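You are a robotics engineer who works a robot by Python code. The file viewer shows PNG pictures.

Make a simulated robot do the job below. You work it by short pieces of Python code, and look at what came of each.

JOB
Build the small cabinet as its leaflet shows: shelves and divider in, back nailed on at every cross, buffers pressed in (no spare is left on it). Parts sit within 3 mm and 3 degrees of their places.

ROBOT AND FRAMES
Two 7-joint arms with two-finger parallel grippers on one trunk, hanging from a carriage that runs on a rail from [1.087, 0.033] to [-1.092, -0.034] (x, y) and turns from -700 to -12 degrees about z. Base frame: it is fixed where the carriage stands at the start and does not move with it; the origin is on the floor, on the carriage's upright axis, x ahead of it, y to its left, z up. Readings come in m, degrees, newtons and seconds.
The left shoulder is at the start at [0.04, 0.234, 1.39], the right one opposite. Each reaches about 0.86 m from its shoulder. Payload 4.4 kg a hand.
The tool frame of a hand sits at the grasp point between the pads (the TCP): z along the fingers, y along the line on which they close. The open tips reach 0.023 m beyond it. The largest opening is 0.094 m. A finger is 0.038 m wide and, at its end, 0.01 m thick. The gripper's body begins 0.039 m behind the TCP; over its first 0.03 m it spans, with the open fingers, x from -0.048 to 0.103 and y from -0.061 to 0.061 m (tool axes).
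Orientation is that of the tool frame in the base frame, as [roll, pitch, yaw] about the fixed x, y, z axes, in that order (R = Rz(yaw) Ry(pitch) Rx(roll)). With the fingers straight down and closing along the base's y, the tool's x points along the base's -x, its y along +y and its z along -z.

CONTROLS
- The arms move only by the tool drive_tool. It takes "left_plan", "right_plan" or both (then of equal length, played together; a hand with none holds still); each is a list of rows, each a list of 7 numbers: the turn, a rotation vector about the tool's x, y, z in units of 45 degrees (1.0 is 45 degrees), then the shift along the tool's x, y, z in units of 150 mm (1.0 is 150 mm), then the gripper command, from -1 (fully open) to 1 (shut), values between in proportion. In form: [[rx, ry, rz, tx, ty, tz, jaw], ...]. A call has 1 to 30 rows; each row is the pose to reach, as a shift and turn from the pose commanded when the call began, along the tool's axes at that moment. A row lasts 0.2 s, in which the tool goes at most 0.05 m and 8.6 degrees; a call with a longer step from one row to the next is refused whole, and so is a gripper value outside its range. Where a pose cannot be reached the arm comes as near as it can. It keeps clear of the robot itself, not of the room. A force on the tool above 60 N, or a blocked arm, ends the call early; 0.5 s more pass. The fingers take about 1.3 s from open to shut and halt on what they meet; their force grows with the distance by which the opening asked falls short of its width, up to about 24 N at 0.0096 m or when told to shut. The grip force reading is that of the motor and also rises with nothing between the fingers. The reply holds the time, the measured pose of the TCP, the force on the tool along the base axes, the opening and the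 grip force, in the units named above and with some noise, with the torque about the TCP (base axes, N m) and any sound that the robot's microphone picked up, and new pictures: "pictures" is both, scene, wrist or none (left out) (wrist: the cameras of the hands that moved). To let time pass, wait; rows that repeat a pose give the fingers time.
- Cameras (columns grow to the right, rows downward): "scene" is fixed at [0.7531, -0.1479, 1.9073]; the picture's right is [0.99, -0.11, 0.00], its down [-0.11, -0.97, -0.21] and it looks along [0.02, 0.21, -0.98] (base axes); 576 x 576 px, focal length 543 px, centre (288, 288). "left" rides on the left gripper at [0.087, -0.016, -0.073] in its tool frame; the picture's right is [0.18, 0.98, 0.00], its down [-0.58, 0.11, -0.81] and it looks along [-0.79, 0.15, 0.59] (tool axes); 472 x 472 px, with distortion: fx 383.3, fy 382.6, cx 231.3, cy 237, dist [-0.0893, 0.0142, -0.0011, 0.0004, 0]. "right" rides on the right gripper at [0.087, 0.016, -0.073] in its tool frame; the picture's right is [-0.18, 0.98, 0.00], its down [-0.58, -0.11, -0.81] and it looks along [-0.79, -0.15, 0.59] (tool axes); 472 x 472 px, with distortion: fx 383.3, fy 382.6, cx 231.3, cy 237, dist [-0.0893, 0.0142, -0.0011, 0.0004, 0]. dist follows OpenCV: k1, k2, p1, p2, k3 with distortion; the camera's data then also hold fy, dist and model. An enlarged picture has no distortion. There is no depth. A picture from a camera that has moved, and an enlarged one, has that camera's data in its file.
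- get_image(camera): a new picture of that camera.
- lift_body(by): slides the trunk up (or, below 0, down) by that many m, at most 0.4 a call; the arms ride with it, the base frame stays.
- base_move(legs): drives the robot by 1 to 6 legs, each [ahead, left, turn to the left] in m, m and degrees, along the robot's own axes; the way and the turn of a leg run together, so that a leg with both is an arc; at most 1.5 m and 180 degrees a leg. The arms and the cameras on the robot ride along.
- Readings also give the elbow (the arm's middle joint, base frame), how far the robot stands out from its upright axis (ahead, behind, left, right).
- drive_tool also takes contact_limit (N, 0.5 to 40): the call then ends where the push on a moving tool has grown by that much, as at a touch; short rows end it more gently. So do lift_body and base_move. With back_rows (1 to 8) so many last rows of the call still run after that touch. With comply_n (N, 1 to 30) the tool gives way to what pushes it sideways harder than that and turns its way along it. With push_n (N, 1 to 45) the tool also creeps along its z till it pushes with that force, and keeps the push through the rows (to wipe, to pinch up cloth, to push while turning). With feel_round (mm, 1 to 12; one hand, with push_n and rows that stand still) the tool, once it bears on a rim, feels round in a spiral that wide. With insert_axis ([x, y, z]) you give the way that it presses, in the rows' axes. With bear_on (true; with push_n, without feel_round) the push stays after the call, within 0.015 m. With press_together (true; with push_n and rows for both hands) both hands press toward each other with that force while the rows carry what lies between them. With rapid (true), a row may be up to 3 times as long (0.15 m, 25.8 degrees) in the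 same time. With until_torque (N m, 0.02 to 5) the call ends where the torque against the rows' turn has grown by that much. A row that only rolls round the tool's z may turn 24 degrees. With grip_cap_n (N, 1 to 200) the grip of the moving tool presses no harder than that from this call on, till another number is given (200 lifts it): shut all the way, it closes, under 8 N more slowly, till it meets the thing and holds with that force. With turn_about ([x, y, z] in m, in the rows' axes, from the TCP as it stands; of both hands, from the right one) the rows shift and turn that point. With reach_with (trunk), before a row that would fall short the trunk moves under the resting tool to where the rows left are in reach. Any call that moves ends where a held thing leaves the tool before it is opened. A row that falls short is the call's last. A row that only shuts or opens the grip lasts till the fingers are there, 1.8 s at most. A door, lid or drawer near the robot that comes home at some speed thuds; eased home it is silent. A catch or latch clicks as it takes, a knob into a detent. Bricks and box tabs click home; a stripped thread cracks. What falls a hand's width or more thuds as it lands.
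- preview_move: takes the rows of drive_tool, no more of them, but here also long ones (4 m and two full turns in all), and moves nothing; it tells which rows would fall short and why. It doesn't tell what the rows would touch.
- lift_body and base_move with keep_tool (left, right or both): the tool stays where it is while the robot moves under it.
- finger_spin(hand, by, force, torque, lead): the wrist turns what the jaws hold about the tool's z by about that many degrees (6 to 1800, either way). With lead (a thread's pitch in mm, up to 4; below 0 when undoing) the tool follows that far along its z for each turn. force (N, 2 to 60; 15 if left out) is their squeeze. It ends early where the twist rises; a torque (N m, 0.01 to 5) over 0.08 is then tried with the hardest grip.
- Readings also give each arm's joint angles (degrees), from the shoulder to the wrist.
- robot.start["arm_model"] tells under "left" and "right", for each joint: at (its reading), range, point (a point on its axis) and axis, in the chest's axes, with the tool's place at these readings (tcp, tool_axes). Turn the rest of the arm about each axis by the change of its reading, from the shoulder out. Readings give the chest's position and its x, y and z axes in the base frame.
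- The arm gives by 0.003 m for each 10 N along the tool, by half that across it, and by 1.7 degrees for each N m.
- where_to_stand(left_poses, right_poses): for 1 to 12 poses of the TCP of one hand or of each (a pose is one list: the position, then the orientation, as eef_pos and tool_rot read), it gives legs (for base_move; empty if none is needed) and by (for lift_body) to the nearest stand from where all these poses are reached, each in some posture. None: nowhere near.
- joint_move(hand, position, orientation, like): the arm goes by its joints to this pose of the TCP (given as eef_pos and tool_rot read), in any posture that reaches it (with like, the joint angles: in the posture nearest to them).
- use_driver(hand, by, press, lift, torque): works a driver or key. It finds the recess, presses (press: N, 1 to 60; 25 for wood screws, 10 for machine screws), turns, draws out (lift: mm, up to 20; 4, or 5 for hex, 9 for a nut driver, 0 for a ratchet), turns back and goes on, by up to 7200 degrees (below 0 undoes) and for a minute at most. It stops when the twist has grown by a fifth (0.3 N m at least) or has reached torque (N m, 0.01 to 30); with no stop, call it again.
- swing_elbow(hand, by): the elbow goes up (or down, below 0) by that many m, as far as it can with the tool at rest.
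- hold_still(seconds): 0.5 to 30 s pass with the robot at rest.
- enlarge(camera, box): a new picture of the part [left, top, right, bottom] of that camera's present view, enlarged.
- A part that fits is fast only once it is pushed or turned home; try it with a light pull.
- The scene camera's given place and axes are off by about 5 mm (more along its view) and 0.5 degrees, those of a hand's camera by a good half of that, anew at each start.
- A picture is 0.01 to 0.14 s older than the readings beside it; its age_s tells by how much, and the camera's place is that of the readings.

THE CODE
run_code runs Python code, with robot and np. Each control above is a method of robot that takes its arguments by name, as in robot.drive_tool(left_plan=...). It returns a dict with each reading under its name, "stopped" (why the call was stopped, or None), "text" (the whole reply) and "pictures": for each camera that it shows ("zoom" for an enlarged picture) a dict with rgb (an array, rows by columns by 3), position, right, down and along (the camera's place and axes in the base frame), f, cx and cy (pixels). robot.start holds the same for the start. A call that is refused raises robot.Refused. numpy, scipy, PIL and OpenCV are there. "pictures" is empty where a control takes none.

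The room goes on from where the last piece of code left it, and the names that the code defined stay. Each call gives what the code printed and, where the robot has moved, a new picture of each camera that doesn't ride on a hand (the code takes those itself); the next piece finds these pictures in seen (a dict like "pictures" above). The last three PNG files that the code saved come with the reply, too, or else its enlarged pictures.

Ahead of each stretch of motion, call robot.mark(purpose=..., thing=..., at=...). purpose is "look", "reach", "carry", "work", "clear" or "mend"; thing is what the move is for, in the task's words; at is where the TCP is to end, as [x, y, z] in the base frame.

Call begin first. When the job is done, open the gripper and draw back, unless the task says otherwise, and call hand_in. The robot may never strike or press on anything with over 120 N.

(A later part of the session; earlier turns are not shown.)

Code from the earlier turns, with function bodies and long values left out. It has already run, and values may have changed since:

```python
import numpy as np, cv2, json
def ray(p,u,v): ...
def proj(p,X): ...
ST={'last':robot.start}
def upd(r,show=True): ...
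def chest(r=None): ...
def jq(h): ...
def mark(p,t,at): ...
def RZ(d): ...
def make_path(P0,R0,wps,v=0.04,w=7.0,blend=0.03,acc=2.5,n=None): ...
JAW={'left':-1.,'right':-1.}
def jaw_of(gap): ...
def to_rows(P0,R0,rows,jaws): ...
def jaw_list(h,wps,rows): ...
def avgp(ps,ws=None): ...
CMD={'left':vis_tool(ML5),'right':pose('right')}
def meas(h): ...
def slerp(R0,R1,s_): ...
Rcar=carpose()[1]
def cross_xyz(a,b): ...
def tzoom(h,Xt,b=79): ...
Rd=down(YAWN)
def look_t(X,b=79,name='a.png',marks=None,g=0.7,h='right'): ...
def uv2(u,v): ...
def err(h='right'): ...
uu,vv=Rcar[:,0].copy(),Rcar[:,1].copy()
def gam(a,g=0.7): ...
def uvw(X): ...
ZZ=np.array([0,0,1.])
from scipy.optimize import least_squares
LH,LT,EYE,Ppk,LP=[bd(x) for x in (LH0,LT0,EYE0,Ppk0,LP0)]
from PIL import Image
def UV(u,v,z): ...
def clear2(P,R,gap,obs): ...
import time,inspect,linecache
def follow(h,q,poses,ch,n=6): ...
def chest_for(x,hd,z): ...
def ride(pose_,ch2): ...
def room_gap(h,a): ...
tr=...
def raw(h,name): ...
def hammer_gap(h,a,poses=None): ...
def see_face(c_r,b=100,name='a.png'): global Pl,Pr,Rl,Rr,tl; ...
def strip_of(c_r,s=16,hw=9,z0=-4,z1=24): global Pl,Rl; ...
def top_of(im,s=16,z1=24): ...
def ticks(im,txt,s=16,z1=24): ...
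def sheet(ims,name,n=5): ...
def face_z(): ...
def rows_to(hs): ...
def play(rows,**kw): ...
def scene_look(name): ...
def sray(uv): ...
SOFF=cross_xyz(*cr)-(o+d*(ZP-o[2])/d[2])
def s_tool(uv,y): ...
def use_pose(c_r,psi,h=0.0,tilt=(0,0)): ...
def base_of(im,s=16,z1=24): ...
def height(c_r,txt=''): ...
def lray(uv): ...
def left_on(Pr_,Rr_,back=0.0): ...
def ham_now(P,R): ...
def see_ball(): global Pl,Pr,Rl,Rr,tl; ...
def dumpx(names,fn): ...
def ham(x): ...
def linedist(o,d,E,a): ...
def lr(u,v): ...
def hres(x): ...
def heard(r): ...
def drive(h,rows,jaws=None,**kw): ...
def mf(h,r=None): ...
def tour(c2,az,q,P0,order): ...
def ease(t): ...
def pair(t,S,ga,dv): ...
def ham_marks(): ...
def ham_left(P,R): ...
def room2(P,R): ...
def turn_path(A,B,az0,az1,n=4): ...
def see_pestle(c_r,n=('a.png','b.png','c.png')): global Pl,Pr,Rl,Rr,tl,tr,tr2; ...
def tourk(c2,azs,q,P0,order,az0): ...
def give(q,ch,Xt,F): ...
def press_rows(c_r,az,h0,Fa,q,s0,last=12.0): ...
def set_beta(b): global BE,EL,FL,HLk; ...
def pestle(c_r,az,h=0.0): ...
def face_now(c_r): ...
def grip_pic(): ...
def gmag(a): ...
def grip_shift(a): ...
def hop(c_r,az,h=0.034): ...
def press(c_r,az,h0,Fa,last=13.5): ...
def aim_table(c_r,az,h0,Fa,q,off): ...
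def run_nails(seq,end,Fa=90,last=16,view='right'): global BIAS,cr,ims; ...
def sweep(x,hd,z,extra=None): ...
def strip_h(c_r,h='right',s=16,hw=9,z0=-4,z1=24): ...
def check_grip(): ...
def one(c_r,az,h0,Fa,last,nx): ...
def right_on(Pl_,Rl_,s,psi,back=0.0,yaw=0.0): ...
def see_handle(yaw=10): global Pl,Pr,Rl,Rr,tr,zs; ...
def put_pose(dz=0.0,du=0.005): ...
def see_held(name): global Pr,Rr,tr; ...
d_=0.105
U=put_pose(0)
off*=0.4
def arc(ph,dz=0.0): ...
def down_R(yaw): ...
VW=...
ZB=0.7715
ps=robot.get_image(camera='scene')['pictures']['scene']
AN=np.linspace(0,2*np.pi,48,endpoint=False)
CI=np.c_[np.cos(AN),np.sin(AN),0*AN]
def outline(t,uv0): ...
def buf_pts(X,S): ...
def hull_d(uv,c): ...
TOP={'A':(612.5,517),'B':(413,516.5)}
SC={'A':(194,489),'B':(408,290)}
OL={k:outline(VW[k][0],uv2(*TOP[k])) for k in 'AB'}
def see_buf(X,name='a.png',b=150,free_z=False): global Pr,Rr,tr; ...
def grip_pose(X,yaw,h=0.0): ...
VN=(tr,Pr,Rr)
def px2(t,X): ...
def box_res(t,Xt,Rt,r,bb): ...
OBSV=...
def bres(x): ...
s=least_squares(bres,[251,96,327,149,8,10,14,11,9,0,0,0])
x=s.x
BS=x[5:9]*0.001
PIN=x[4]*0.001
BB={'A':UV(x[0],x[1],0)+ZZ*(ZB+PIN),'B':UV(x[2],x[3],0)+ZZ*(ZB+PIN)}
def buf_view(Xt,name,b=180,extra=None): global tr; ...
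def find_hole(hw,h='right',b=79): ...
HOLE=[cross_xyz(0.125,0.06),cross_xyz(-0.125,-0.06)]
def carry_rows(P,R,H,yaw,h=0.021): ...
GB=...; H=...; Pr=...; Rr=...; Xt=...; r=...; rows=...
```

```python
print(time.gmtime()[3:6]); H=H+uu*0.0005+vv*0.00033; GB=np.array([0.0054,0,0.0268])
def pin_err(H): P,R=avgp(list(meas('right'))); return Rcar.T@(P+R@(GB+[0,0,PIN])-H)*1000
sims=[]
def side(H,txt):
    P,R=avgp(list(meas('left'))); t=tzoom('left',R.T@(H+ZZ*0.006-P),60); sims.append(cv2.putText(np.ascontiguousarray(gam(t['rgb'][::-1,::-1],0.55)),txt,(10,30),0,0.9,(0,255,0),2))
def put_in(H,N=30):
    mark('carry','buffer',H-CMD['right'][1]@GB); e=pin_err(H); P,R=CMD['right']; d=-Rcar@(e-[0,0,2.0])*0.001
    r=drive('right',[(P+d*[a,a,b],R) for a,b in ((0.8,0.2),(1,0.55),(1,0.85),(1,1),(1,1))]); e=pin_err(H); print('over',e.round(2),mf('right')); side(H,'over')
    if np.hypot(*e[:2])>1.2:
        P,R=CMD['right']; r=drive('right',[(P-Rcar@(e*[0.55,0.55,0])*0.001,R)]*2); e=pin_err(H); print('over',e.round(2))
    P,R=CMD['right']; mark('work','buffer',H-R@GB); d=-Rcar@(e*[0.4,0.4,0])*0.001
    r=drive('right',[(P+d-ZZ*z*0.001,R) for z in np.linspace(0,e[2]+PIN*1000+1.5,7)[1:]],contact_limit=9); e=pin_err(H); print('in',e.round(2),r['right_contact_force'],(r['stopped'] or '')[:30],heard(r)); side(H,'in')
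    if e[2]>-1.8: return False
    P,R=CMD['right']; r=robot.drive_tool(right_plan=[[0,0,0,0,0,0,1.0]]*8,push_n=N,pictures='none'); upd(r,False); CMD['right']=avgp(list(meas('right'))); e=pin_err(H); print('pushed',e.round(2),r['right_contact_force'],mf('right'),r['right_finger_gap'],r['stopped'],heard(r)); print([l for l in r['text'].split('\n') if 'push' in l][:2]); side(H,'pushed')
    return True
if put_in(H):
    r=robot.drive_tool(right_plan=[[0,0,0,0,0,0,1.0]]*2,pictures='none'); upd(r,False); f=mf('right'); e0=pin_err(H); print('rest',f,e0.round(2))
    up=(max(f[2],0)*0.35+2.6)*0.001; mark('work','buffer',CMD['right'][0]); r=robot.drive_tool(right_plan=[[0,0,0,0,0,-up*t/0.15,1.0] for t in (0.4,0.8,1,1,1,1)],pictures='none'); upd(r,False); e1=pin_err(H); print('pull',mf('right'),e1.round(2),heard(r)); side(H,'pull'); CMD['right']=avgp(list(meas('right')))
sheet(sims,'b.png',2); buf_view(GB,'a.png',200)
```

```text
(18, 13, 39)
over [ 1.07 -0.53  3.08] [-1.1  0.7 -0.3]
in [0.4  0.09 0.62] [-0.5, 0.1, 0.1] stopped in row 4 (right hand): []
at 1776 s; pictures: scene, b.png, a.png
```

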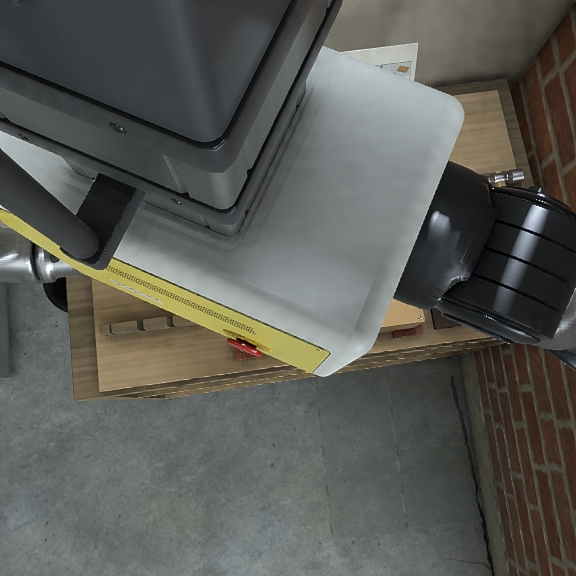

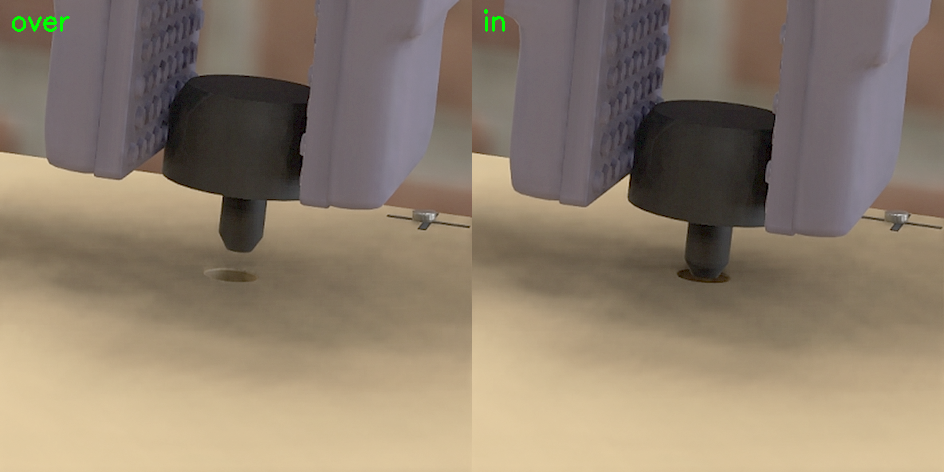

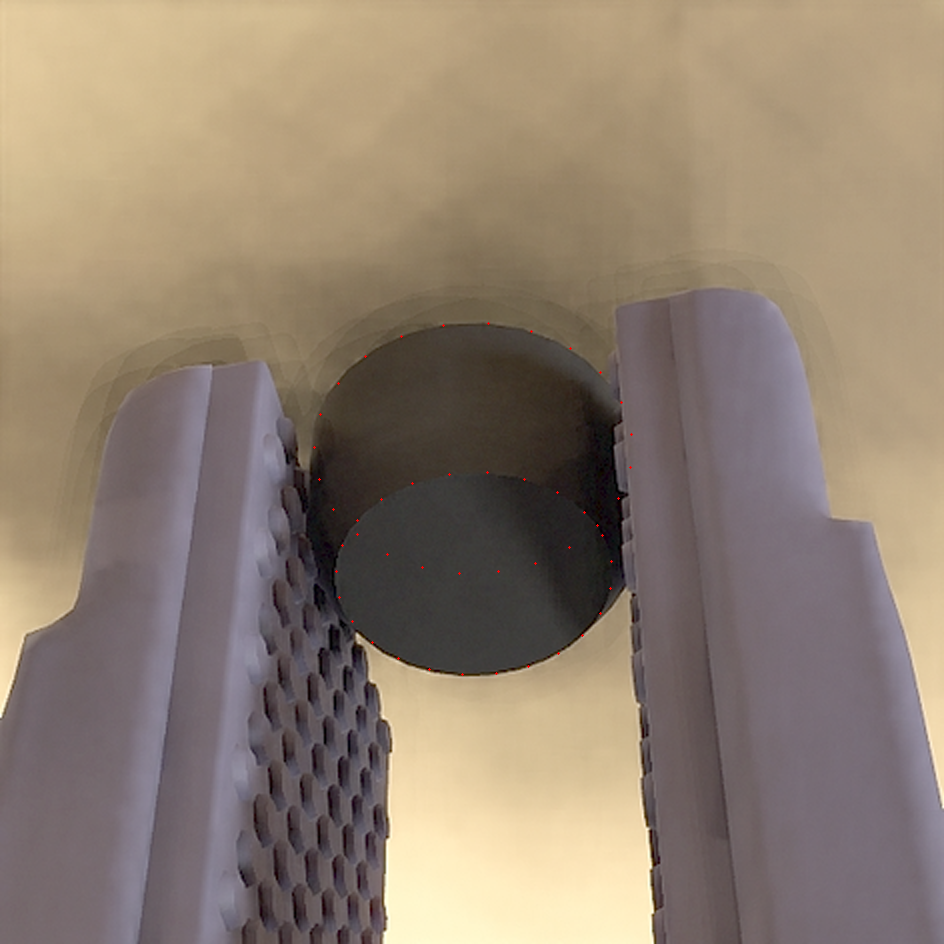

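```python
print(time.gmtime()[3:6]); sims=[]; mark('work','buffer',H-CMD['right'][1]@GB)
r=robot.drive_tool(right_plan=[[0,0,0,0,0,0,1.0]]*4,push_n=30,feel_round=2,pictures='none'); t0=ST['last']['time_s']; upd(r,False); CMD['right']=avgp(list(meas('right'))); e=pin_err(H)
print(round(r['time_s']-t0,1),'s pushed',e.round(2),r['right_contact_force'],mf('right'),r['right_finger_gap'],r['stopped'],heard(r)); print({k:v for k,v in r.items() if k not in robot.start and k not in('pictures','text')}); print(r['text'][:400]); side(H,'pushed')
sheet(sims,'b.png',1); buf_view(GB,'a.png',200)
```

```text
(18, 14, 2)
2.8 s pushed [-1.75  0.18 -9.76] [1.4, 0.6, -0.1] [-2.49 -0.59  9.59] 0.0207 stopped in row 4 (right hand): it sank and bears again, or is held from two sides; the commanded pose is now the measured one []
{'left_mean force': [-0.07, -0.04, 0.0], 'right_mean force': [-2.49, -0.59, 9.59], "right joints allow a turn about the tool's z of": [220.0, -170.0], 'the right tool went since the first touch': [-0.0016, -0.0001, -0.0088], 'stops so far': '16, the hardest at 90 N', 'stopped in row 4 (right hand)': 'it sank and bears again, or is held from two sides; the commanded pose is now the measured one'}
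time_s: 1778.6
left_eef_pos: [0.7202, 0.099, 0.9578]
left_tool_rot: [-180.0, 32.9, -178.3]
left_contact_force: [0.1, -0.4, 0.3]
left_mean force: [-0.07, -0.04, 0.0]
left_wrist_torque: [0.0, -0.02, 0.04]
left_finger_gap: 0.0944
left_grasp_force: 0.1
left_joint angles: [-31.1, 27.1, -54.9, 118.1, -13.5, -46.5, 3.5]
left_elbow: [0.319, 0.108, 1.1847]
right_eef_pos: [0.9649, 0.1608, 0.9097]
right_tool
at 1779 s; pictures: scene, b.png, a.png
```

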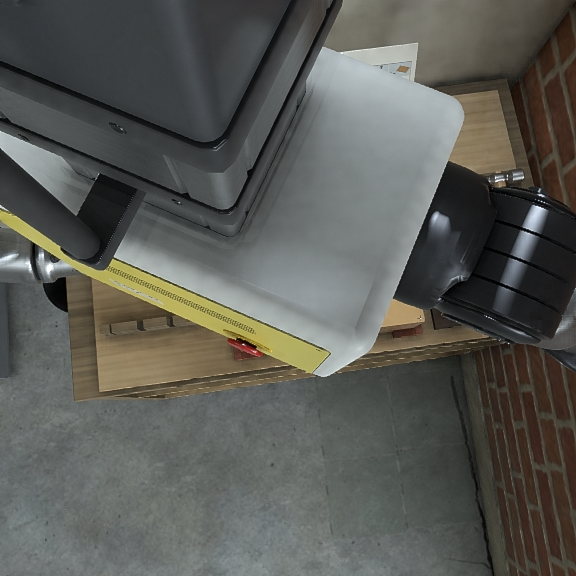

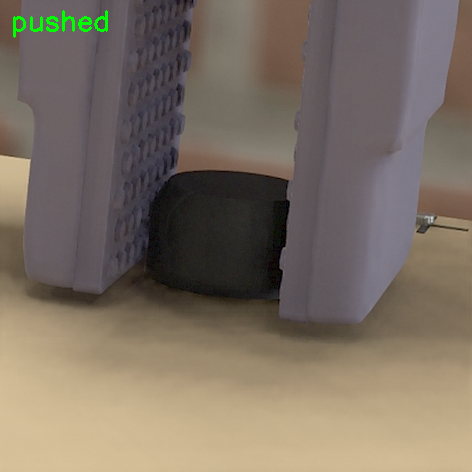

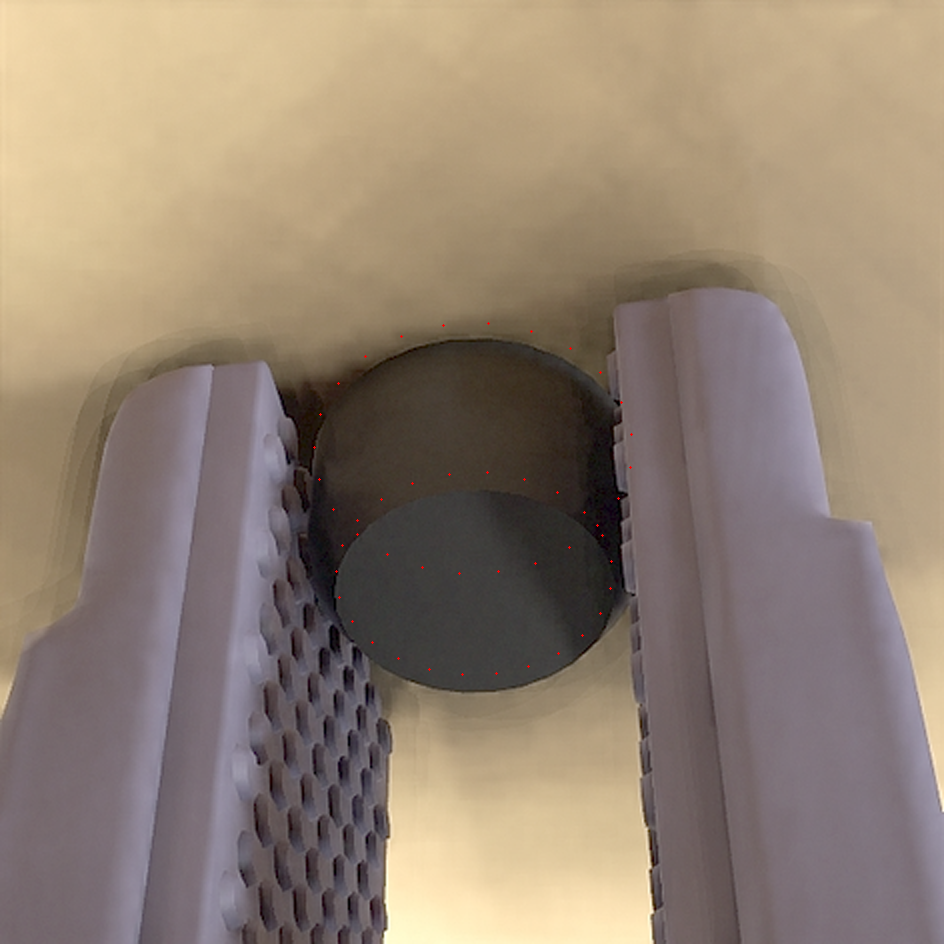

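```python
print(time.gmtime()[3:6]); sims=[]
def pull_test(H):
    e0=pin_err(H); P,R=CMD['right']; mark('work','buffer',P+ZZ*0.0025); r=drive('right',[(P+ZZ*0.0025*t,R) for t in (0.4,0.8,1,1,1,1)]); e1=pin_err(H); f=mf('right'); print('pull',f,(e1-e0).round(2),heard(r)); side(H,'pull'); return f[2]<-2.8 and e1[2]-e0[2]<1.7
held=pull_test(H); print('holds',held)
if held:
    P,R=CMD['right']; Pm=avgp(list(meas('right')))[0]; P=np.r_[P[:2],Pm[2]]; mark('clear','buffer',P+ZZ*0.04); r=drive('right',[(P,R)]*2,[jaw_of(0.034)]*2); print(r['right_finger_gap'],mf('right'))
    GB=np.array([0.007,0,0.0265]); T=grip_pose(BB['A'],0,BS[1]+0.008); wr=[(P+ZZ*0.035,R),(np.r_[P[:2]*0.35+T[0][:2]*0.65+uu[:2]*0.02,0.955],slerp(R,T[1],0.8)),(T[0]+ZZ*0.07+uu*0.006,T[1]),T]
    rows=make_path(P,R,wr,0.026,7,0.012); rows+=[rows[-1]]*2; a=follow('right',jq('right'),[(P,R)]+wr+[grip_pose(BB['A'],0)],chest()); print(a['err'],a['q'].round(0),round(room_gap('right',a),3))
    edge=np.array([UV(181,v_,z_) for v_ in range(-130,131,4) for z_ in (885,870,855,840)]+[UV(125+du,57+dv,897) for du in (-11,0,11) for dv in (-11,0,11)]); print('gaps',[clear2(x_[0],x_[1],0.034,{'e':edge})['e'] for x_ in rows[3::2]+[grip_pose(BB['A'],0)]])
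    g=min(clear2(x_[0],x_[1],0.034,{'e':edge})['e'][0] for x_ in rows[3:]); pv=robot.preview_move(right_plan=to_rows(P,R,rows,[JAW['right']]*len(rows)))['text']
    if g>4 and pv.startswith('every') and room_gap('right',a)>0.02:
        mark('reach','buffer',grip_pose(BB['A'],0)[0]); r=drive('right',rows); print(r['stopped'],mf('right'),heard(r)); Pr,Rr=avgp(list(meas('right'))); Xt=Rr.T@(BB['A']-Pr); print('A in tool',(Xt*1000).round(2)); buf_view(Xt,'a.png',150); raw('right','c.png')
    side(H,'free')
sheet(sims,'b.png',2)
```

```text
(18, 14, 33)
pull [-0.22  0.05 -0.24] [-0.09 -0.37  2.31] []
holds False
at 1780 s; pictures: scene, b.png
```

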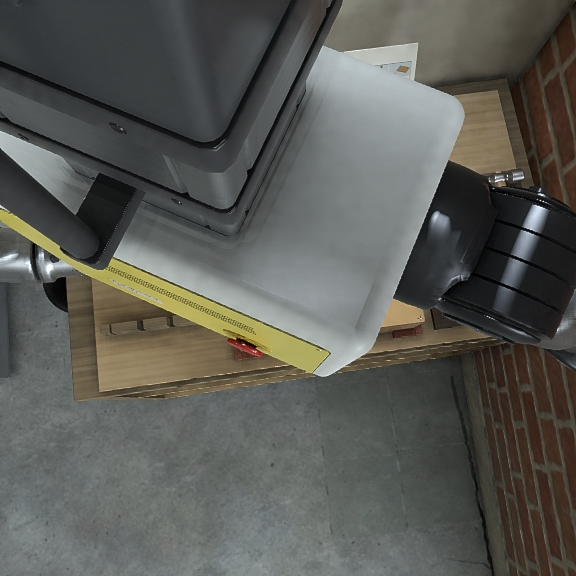

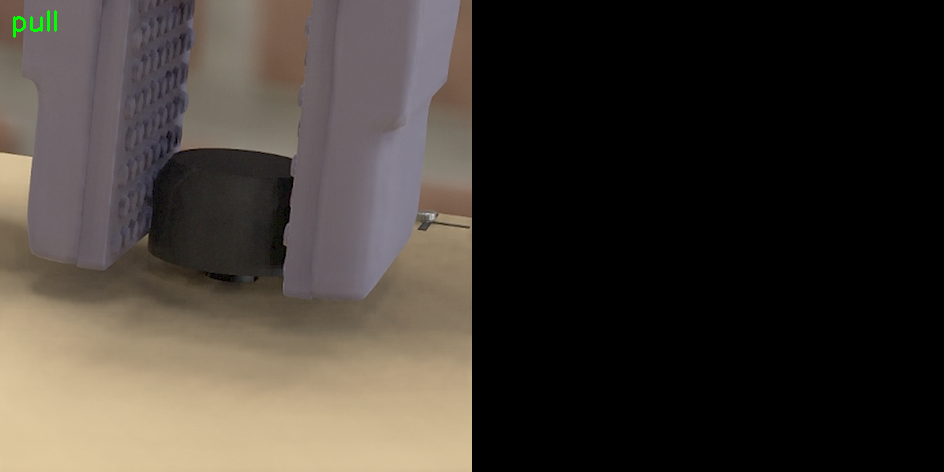

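```python
print(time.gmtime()[3:6]); sims=[]; GB=np.array([0.0054,0,0.0252]); e=pin_err(H); print(e.round(2)); H=H+uu*(e[0]+0.3)*0.001+vv*e[1]*0.0005
P,R=CMD['right']; e=pin_err(H); mark('mend','buffer',H-R@GB); up=(2.5-e[2])*0.001; r=drive('right',[(P+ZZ*up*t,R) for t in (0.3,0.7,1,1)]); e=pin_err(H); print('clear',e.round(2),mf('right')); side(H,'clear')
P,R=CMD['right']; d=-Rcar@(e*[0.7,0.7,0])*0.001; mark('work','buffer',H-R@GB)
r=drive('right',[(P+d-ZZ*z*0.001,R) for z in np.linspace(0,e[2]+PIN*1000+2.5,8)[1:]],contact_limit=6); e=pin_err(H); print('in',e.round(2),r['right_contact_force'],(r['stopped'] or '')[:30],heard(r)); side(H,'in')
kw={} if e[2]<-2 else {'feel_round':1.5}
r=robot.drive_tool(right_plan=[[0,0,0,0,0,0,1.0]]*10,push_n=42,pictures='none',**kw); t0=ST['last']['time_s']; upd(r,False); e=pin_err(H); print(kw,round(r['time_s']-t0,1),'s pushed',e.round(2),r['right_contact_force'],mf('right'),r['right_finger_gap'],r['stopped'],heard(r)); side(H,'pushed')
print({k:v for k,v in r.items() if k not in robot.start and k not in('pictures','text')}); CMD['right']=avgp(list(meas('right'))); buf_view(GB,'a.png',200)
sheet(sims,'b.png',3)
```

```text
(18, 15, 22)
[-1.84 -0.2  -5.86]
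clear [-0.48 -0.21  2.32] [-0.6  0.1 -0.2]
in [ 0.65  0.08 -9.08] [-0.6, -0.2, 3.3]  ['heard: snap']
{} 2.1 s pushed [  0.72   0.56 -10.29] [-1.8, -7.4, 39.5] [-1.18 -6.75 35.95] 0.0204 None []
{'left_mean force': [-0.01, 0.11, 0.05], 'right_mean force': [-1.18, -6.75, 35.95], "right joints allow a turn about the tool's z of": [220.0, -170.0], 'stops so far': '16, the hardest at 90 N'}
at 1785 s; pictures: scene, a.png, b.png
```

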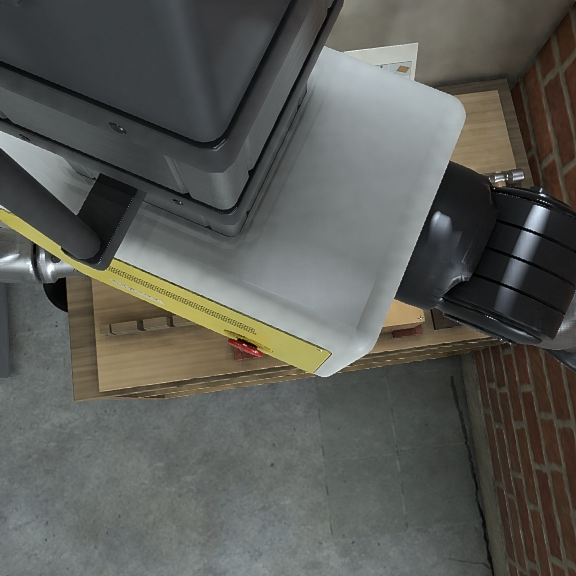

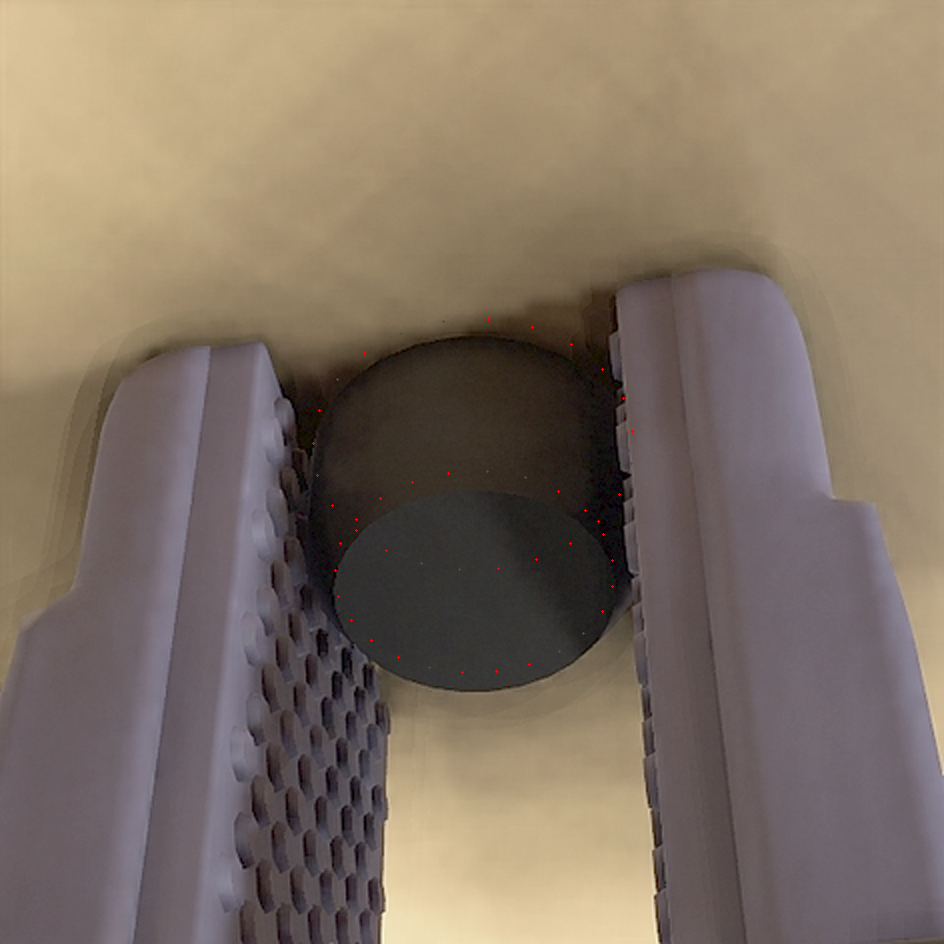

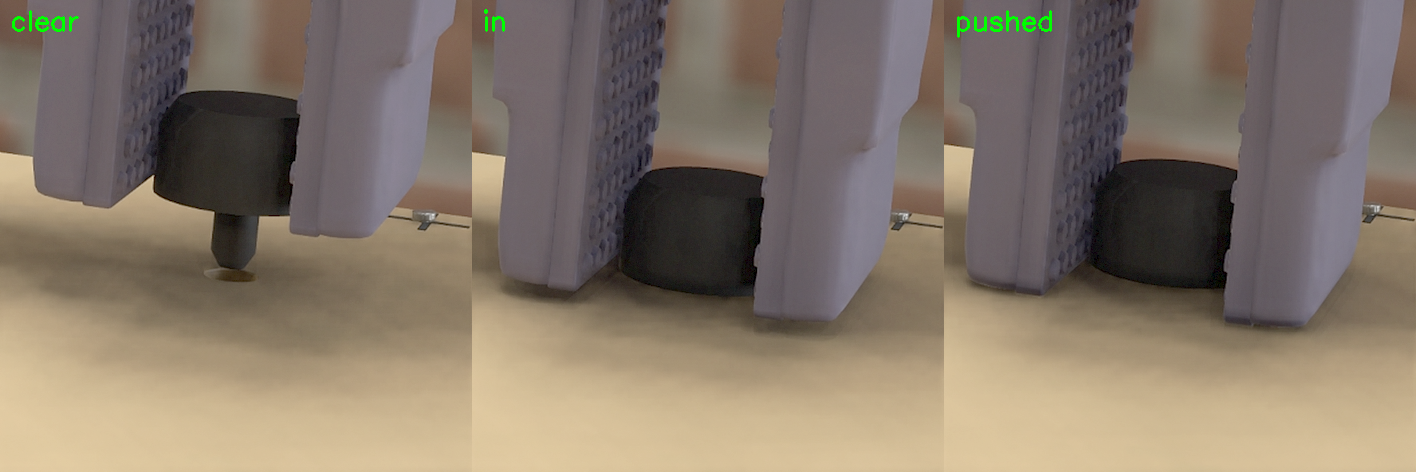

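```python
print(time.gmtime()[3:6]); sims=[]
def up_by(mm,n=3,hold=3):
    r=robot.drive_tool(right_plan=[[0,0,0,0,0,-mm*0.001*t/0.15,1.0] for t in list(np.linspace(0,1,n+1)[1:])+[1]*hold],pictures='none'); upd(r,False); return mf('right')
def unload_and_pull(H):
    mark('work','buffer',CMD['right'][0]); r=robot.hold_still(seconds=0.5) if False else None
    f=np.array(robot.get_image(camera='right').get('right_contact_force',ST['last']['right_contact_force'])); e0=pin_err(H); print('bears',f,e0.round(2))
    if f[2]>8: f=up_by((f[2]-4)*0.3); print('eased',f,pin_err(H).round(2))
    e0=pin_err(H)
    for i in range(3):
        f=up_by(max(1.2,(f[2]+5)*0.36),2); e1=pin_err(H); print('pull',f,(e1-e0).round(2),heard(ST['last']))
        if f[2]<-3.5 or e1[2]-e0[2]>2.5: break
    side(H,'pull'); CMD['right']=avgp(list(meas('right'))); return f[2]<-3.5
def let_go():
    r=robot.drive_tool(right_plan=[[0,0,0,0,0,0,jaw_of(0.034)]]*2,pictures='none'); upd(r,False); JAW['right']=jaw_of(0.034); CMD['right']=avgp(list(meas('right'))); print('open',r['right_finger_gap'],mf('right'),heard(r))
held=unload_and_pull(H); print('holds',held); H1=H.copy()
if held:
    mark('clear','buffer',CMD['right'][0]+ZZ*0.04); let_go(); P,R=CMD['right']
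    GB=np.array([0.007,0,0.0268]); T=grip_pose(BB['A'],0,BS[1]+0.008); wr=[(P+ZZ*0.035,R),(np.r_[P[:2]*0.35+T[0][:2]*0.65+uu[:2]*0.02,0.955],slerp(R,T[1],0.8)),(T[0]+ZZ*0.07+uu*0.006,T[1]),T]
    rows=make_path(P,R,wr,0.026,7,0.012); rows+=[rows[-1]]*2; a=follow('right',jq('right'),[(P,R)]+wr+[grip_pose(BB['A'],0)],chest()); print(a['err'],a['q'].round(0),round(room_gap('right',a),3))
    edge=np.array([UV(181,v_,z_) for v_ in range(-130,131,4) for z_ in (885,870,855,840)]+[UV(125+du,57+dv,897) for du,dv in ((0,0),(11,0),(-11,0),(0,11),(0,-11))]); gs=[clear2(x_[0],x_[1],0.034,{'e':edge})['e'] for x_ in rows+[grip_pose(BB['A'],0)]]; print('gaps',gs)
    pv=robot.preview_move(right_plan=to_rows(P,R,rows,[JAW['right']]*len(rows)))['text']
    if min(g_[0] for g_ in gs[2:-1])>4 and pv.startswith('every') and room_gap('right',a)>0.02:
        mark('reach','buffer',grip_pose(BB['A'],0)[0]); r=drive('right',rows); print(r['stopped'],mf('right'),heard(r)); Pr,Rr=avgp(list(meas('right'))); Xt=Rr.T@(BB['A']-Pr); print('A in tool',(Xt*1000).round(2)); buf_view(Xt,'a.png',150); raw('right','c.png')
    side(H,'free')
sheet(sims,'b.png',2)
```

```text
(18, 16, 8)
bears [-1.8 -7.4 39.5] [  0.72   0.56 -10.29]
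eased [-1.65 -1.29  9.36] [ 0.61  0.35 -9.91]
pull [-0.31  0.    0.25] [-0.08  0.23  1.18] ['heard: pop']
pull [-0.59 -0.03 -0.17] [0.4  0.66 2.58] []
holds False
at 1788 s; pictures: scene, b.png
```

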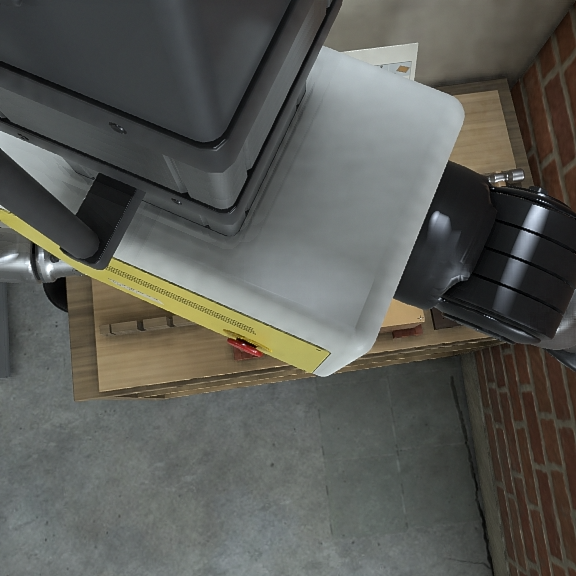

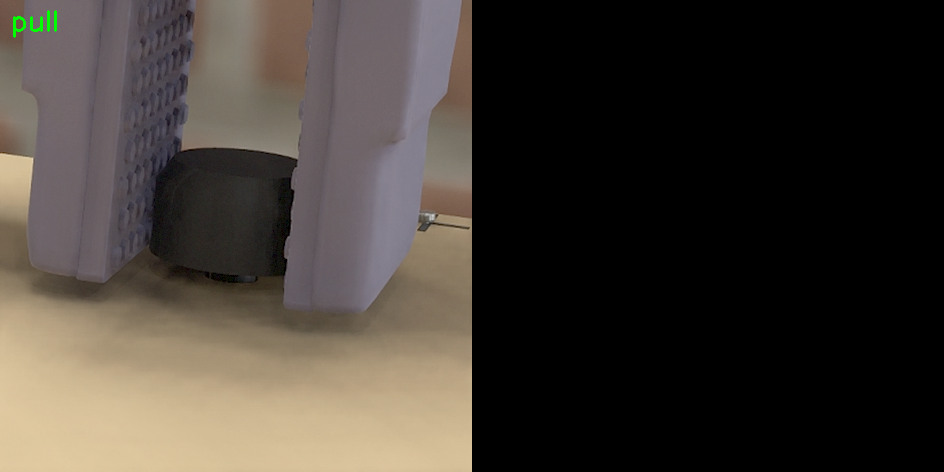

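```python
print(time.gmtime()[3:6]); sims=[]; mark('mend','buffer',CMD['right'][0])
def still(j,n=2,**kw):
    r=robot.drive_tool(right_plan=[[0,0,0,0,0,0,j]]*n,pictures='none',**kw); upd(r,False); JAW['right']=j; return r
r=still(jaw_of(0.027)); print('open',r['right_finger_gap'],heard(r)); side(H,'loose'); r=still(1.0,grip_cap_n=200); print('shut',r['right_finger_gap'],mf('right'),heard(r))
Pr,Rr=avgp(list(meas('right'))); H=H+uu*0.0006+vv*0.0004; Xt=Rr.T@(H-Pr); print('hole in tool',(Xt*1000).round(2)); GB=np.array([Xt[0],0,Xt[2]]); buf_view(GB,'a.png',200)
def snap_in(H,bias=(-0.5,-0.2),over=2.6):
    e=pin_err(H); P,R=CMD['right']; d=Rcar@(np.r_[bias,0]-e*[0.7,0.7,0])*0.001; mark('work','buffer',H-R@GB)
    r=drive('right',[(P+d-ZZ*z*0.001,R) for z in np.linspace(0,e[2]+PIN*1000+over,8)[1:]],contact_limit=8); e=pin_err(H); print('in',e.round(2),r['right_contact_force'],(r['stopped'] or '')[:30],heard(r)); side(H,'in'); return 'snap' in ''.join(heard(r)),e
CMD['right']=(Pr,Rr); P,R=CMD['right']; r=drive('right',[(P+ZZ*0.0108*t,R) for t in (0.3,0.7,1,1)]); e=pin_err(H); print('clear',e.round(2),mf('right'),heard(r)); side(H,'clear')
ok,e=snap_in(H)
if ok:
    P,R=CMD['right']; r=drive('right',[(P-ZZ*0.0035*t,R) for t in (0.5,1,1,1,1)]); print('pressed',mf('right'),pin_err(H).round(2),heard(r)); P,R=CMD['right']; up=(mf('right')[2]-1.5)*0.355e-3
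    r=drive('right',[(P+ZZ*up*t,R) for t in (0.3,0.6,0.8,0.93,1,1,1)]); print('eased',mf('right'),pin_err(H).round(2),heard(r)); mark('work','buffer',CMD['right'][0])
    for i in range(8):
        if heard(r) or mf('right')[2]<-1.8: break
        P,R=CMD['right']; r=drive('right',[(P+ZZ*0.0003,R)]*4); print('  pull',mf('right'),pin_err(H).round(2),heard(r))
    side(H,'pull')
sheet(sims,'b.png',2)
```

```text
(18, 17, 47)
open 0.0265 []
shut 0.0206 [-0.1  -0.04  0.2 ] []
hole in tool [ 6.21 -0.01 25.98]
clear [1.51 0.16 2.78] [-0.1  0.7 -0.1] []
in [-0.2  -0.03 -9.42] [0.6, 0.2, 3.0]  ['heard: snap']
pressed [ 1.8  -1.09 13.55] [-0.22 -0.29 -9.65] []
eased [ 3.48  0.75 -0.33] [ 0.35 -0.31 -9.87] []
  pull [3.37 0.13 0.35] [ 0.53 -0.17 -9.75] []
  pull [ 3.34  0.73 -2.82] [ 0.53 -0.09 -9.75] []
at 1797 s; pictures: scene, a.png, b.png
```

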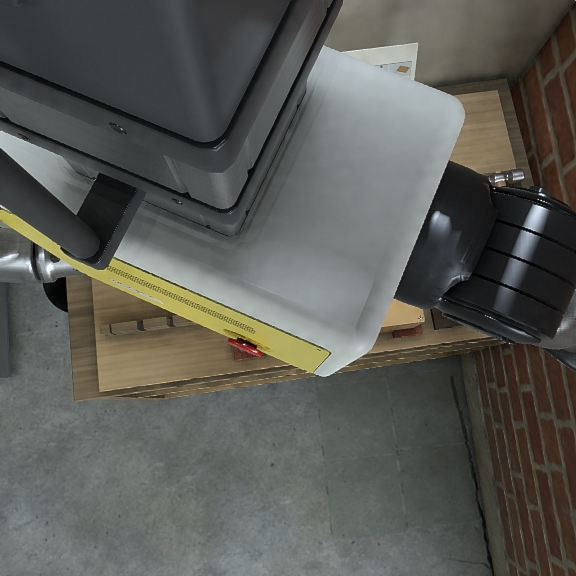

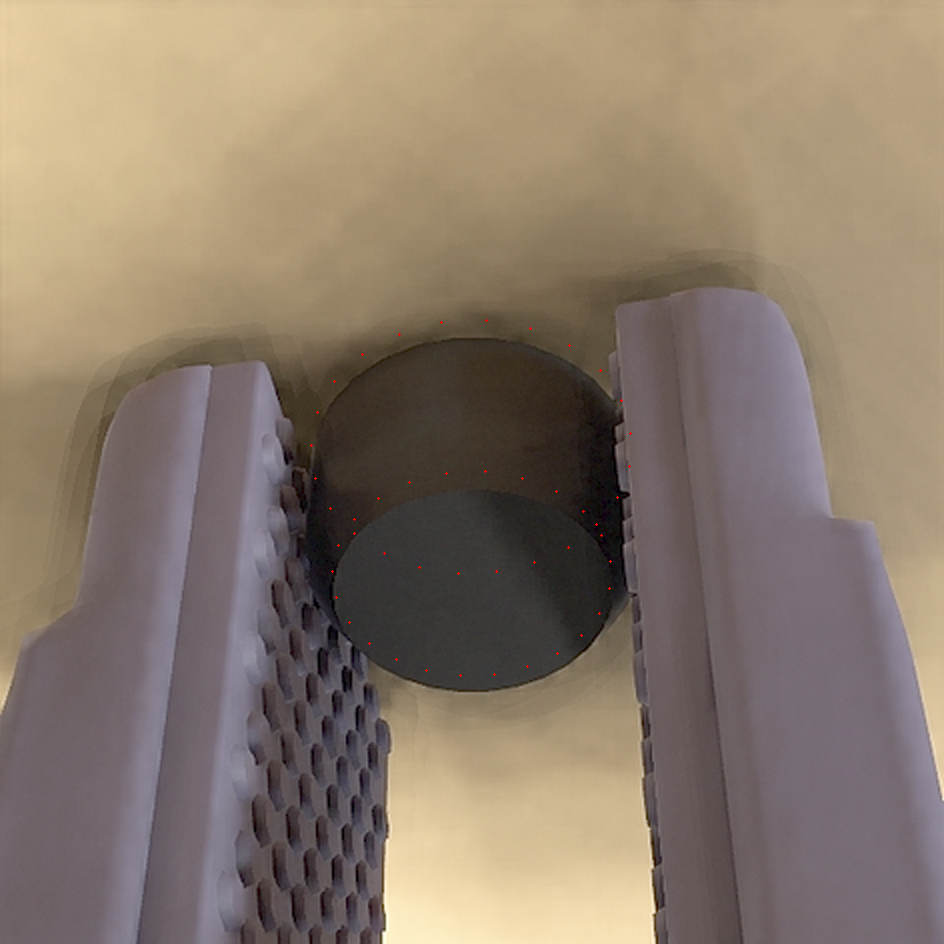

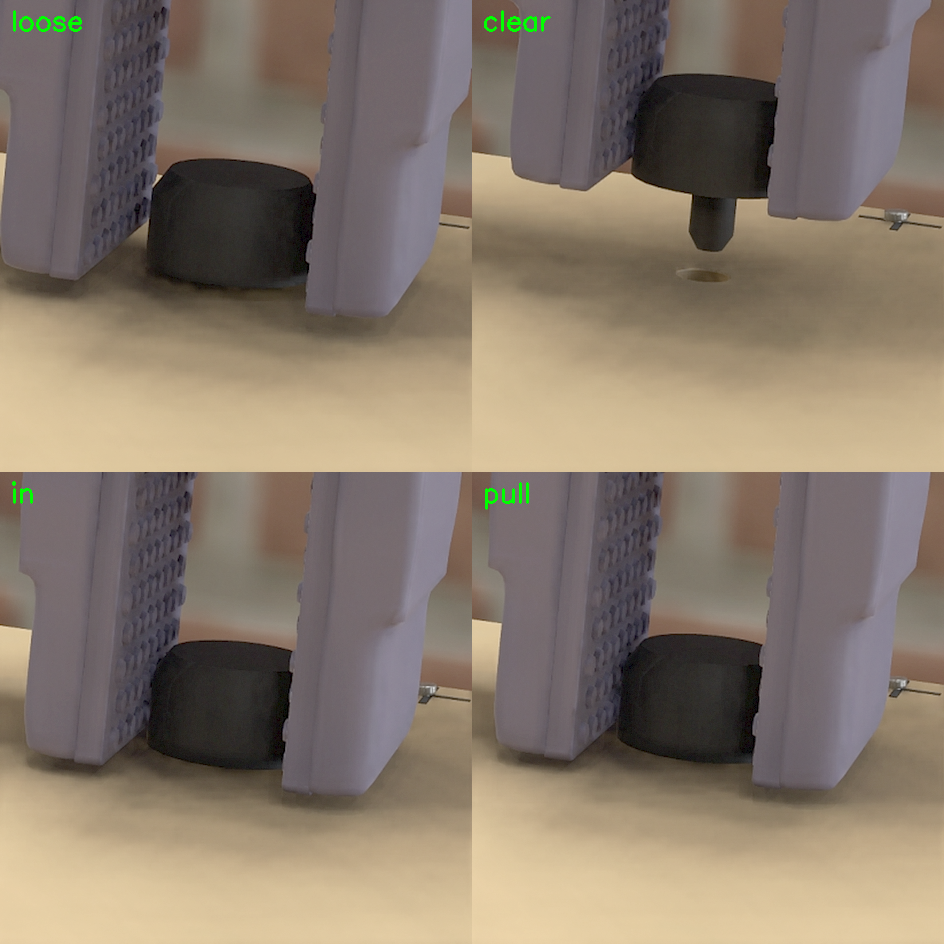

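```python
print(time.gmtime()[3:6]); sims=[]; H1=H.copy(); mark('clear','buffer',CMD['right'][0]+ZZ*0.04); let_go(); popped=bool(heard(ST['last'])); side(H,'open'); P,R=CMD['right']
if not popped:
    GB=np.array([0.007,0,0.0268]); T=grip_pose(BB['A'],0,BS[1]+0.008); wr=[(P+ZZ*0.035,R),(np.r_[P[:2]*0.35+T[0][:2]*0.65+uu[:2]*0.02,0.955],slerp(R,T[1],0.8)),(T[0]+ZZ*0.07+uu*0.006,T[1]),T]
    rows=make_path(P,R,wr,0.026,7,0.012); rows+=[rows[-1]]*2; a=follow('right',jq('right'),[(P,R)]+wr+[grip_pose(BB['A'],0)],chest()); print(a['err'],a['q'].round(0),round(room_gap('right',a),3))
    edge=np.array([UV(181,v_,z_) for v_ in range(-130,131,4) for z_ in (885,870,855,840)]+[UV(125+du,57+dv,897) for du,dv in ((0,0),(11,0),(-11,0),(0,11),(0,-11))]); gs=[clear2(x_[0],x_[1],0.034,{'e':edge})['e'] for x_ in rows+[grip_pose(BB['A'],0)]]; print('gaps',gs)
    pv=robot.preview_move(right_plan=to_rows(P,R,rows,[JAW['right']]*len(rows)))['text']
    if min(g_[0] for g_ in gs[2:-1])>4 and pv.startswith('every') and room_gap('right',a)>0.02:
        mark('reach','buffer',grip_pose(BB['A'],0)[0]); r=drive('right',rows); print(r['stopped'],mf('right'),heard(r)); Pr,Rr=avgp(list(meas('right'))); Xt=Rr.T@(BB['A']-Pr); print('A in tool',(Xt*1000).round(2)); buf_view(Xt,'a.png',150); raw('right','c.png')
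        p=px2(tr,Xt+CI*BS[3]-[0,0,BS[1]]); print('top box',p.min(0).round(0),p.max(0).round(0))
    side(H,'free')
sheet(sims,'b.png',2)
for x in (0.62,0.55,0.48,0.41):
    c2=chest_for(x,60,chest()[0][2]); A=ride((UV(245,60,950),down_R(0)),c2); q=follow('right',jq('right'),[CMD['right'],(UV(245,60,950),down_R(0))],chest())['q']
    for yaw in (90,45,0):
        T=(HOLE[1]+ZZ*0.021-down_R(yaw)@GB,down_R(yaw)); a=follow('right',q,[A,T,(T[0]-ZZ*0.03,T[1])],c2); print(x,yaw,round(a['err'],4),a['q'].round(0),round(room_gap('right',a),3))
    print('   left rides to',uvw(ride(CMD['left'],c2)[0]))
```

```text
(18, 18, 35)
open 0.0347 [ 0.51  0.27 -0.13] []
3.364131744066576e-09 [  8.  24. -43.  70.  26. -62.  -2.] 0.05
gaps [(5.9, 0), (11.6, 1), (25.8, 0), (26.4, 0), (27.3, 0), (28.3, 0), (29.2, 0), (30.8, 0), (35.6, 0), (43.2, 0), (44.9, 0), (45.8, 0), (46.8, 0), (37.8, 0), (36.3, 0), (44.7, 2), (28.7, 5), (11.1, 5), (9.9, 5), (9.4, 5), (9.4, 5), (9.4, 5), (9.4, 5)]
None [0.04 0.35 0.07] []
A in tool [ 7.84  0.01 46.71]
top box [310. 450.] [645. 728.]
0.62 90 0.0 [ -2.  29. -84. 110.   1. -81. -37.] 0.12
0.62 45 0.0 [-11.  27. -72. 110.  -3. -81.  -3.] 0.12
0.62 0 0.0 [-21.  23. -58. 110.  -7. -80.  30.] 0.12
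   left rides to [-213.9    5.1  959.6]
0.55 90 0.0 [ -1.  37. -79. 113.   6. -76. -42.] 0.12
0.55 45 0.0 [-10.  34. -66. 113.   4. -77.  -7.] 0.12
0.55 0 0.0 [-20.  29. -52. 113.   1. -78.  26.] 0.12
   left rides to [-283.9    5.2  959.6]
0.48 90 0.0 [ -0.  44. -74. 113.  12. -71. -48.] 0.12
0.48 45 0.0 [ -9.  41. -60. 113.  11. -73. -12.] 0.12
0.48 0 0.0 [-19.  36. -47. 113.   9. -74.  21.] 0.12
   left rides to [-354.     5.3  959.6]
0.41 90 0.0 [  1.  51. -68. 112.  19. -65. -55.] 0.12
0.41 45 0.0 [ -8.  47. -55. 111.  19. -67. -18.] 0.12
0.41 0 0.0 [-17.  41. -41. 111.  18. -71.  16.] 0.12
   left rides to [-424.     5.4  959.6]
at 1804 s; pictures: scene, a.png, c.png, b.png
```

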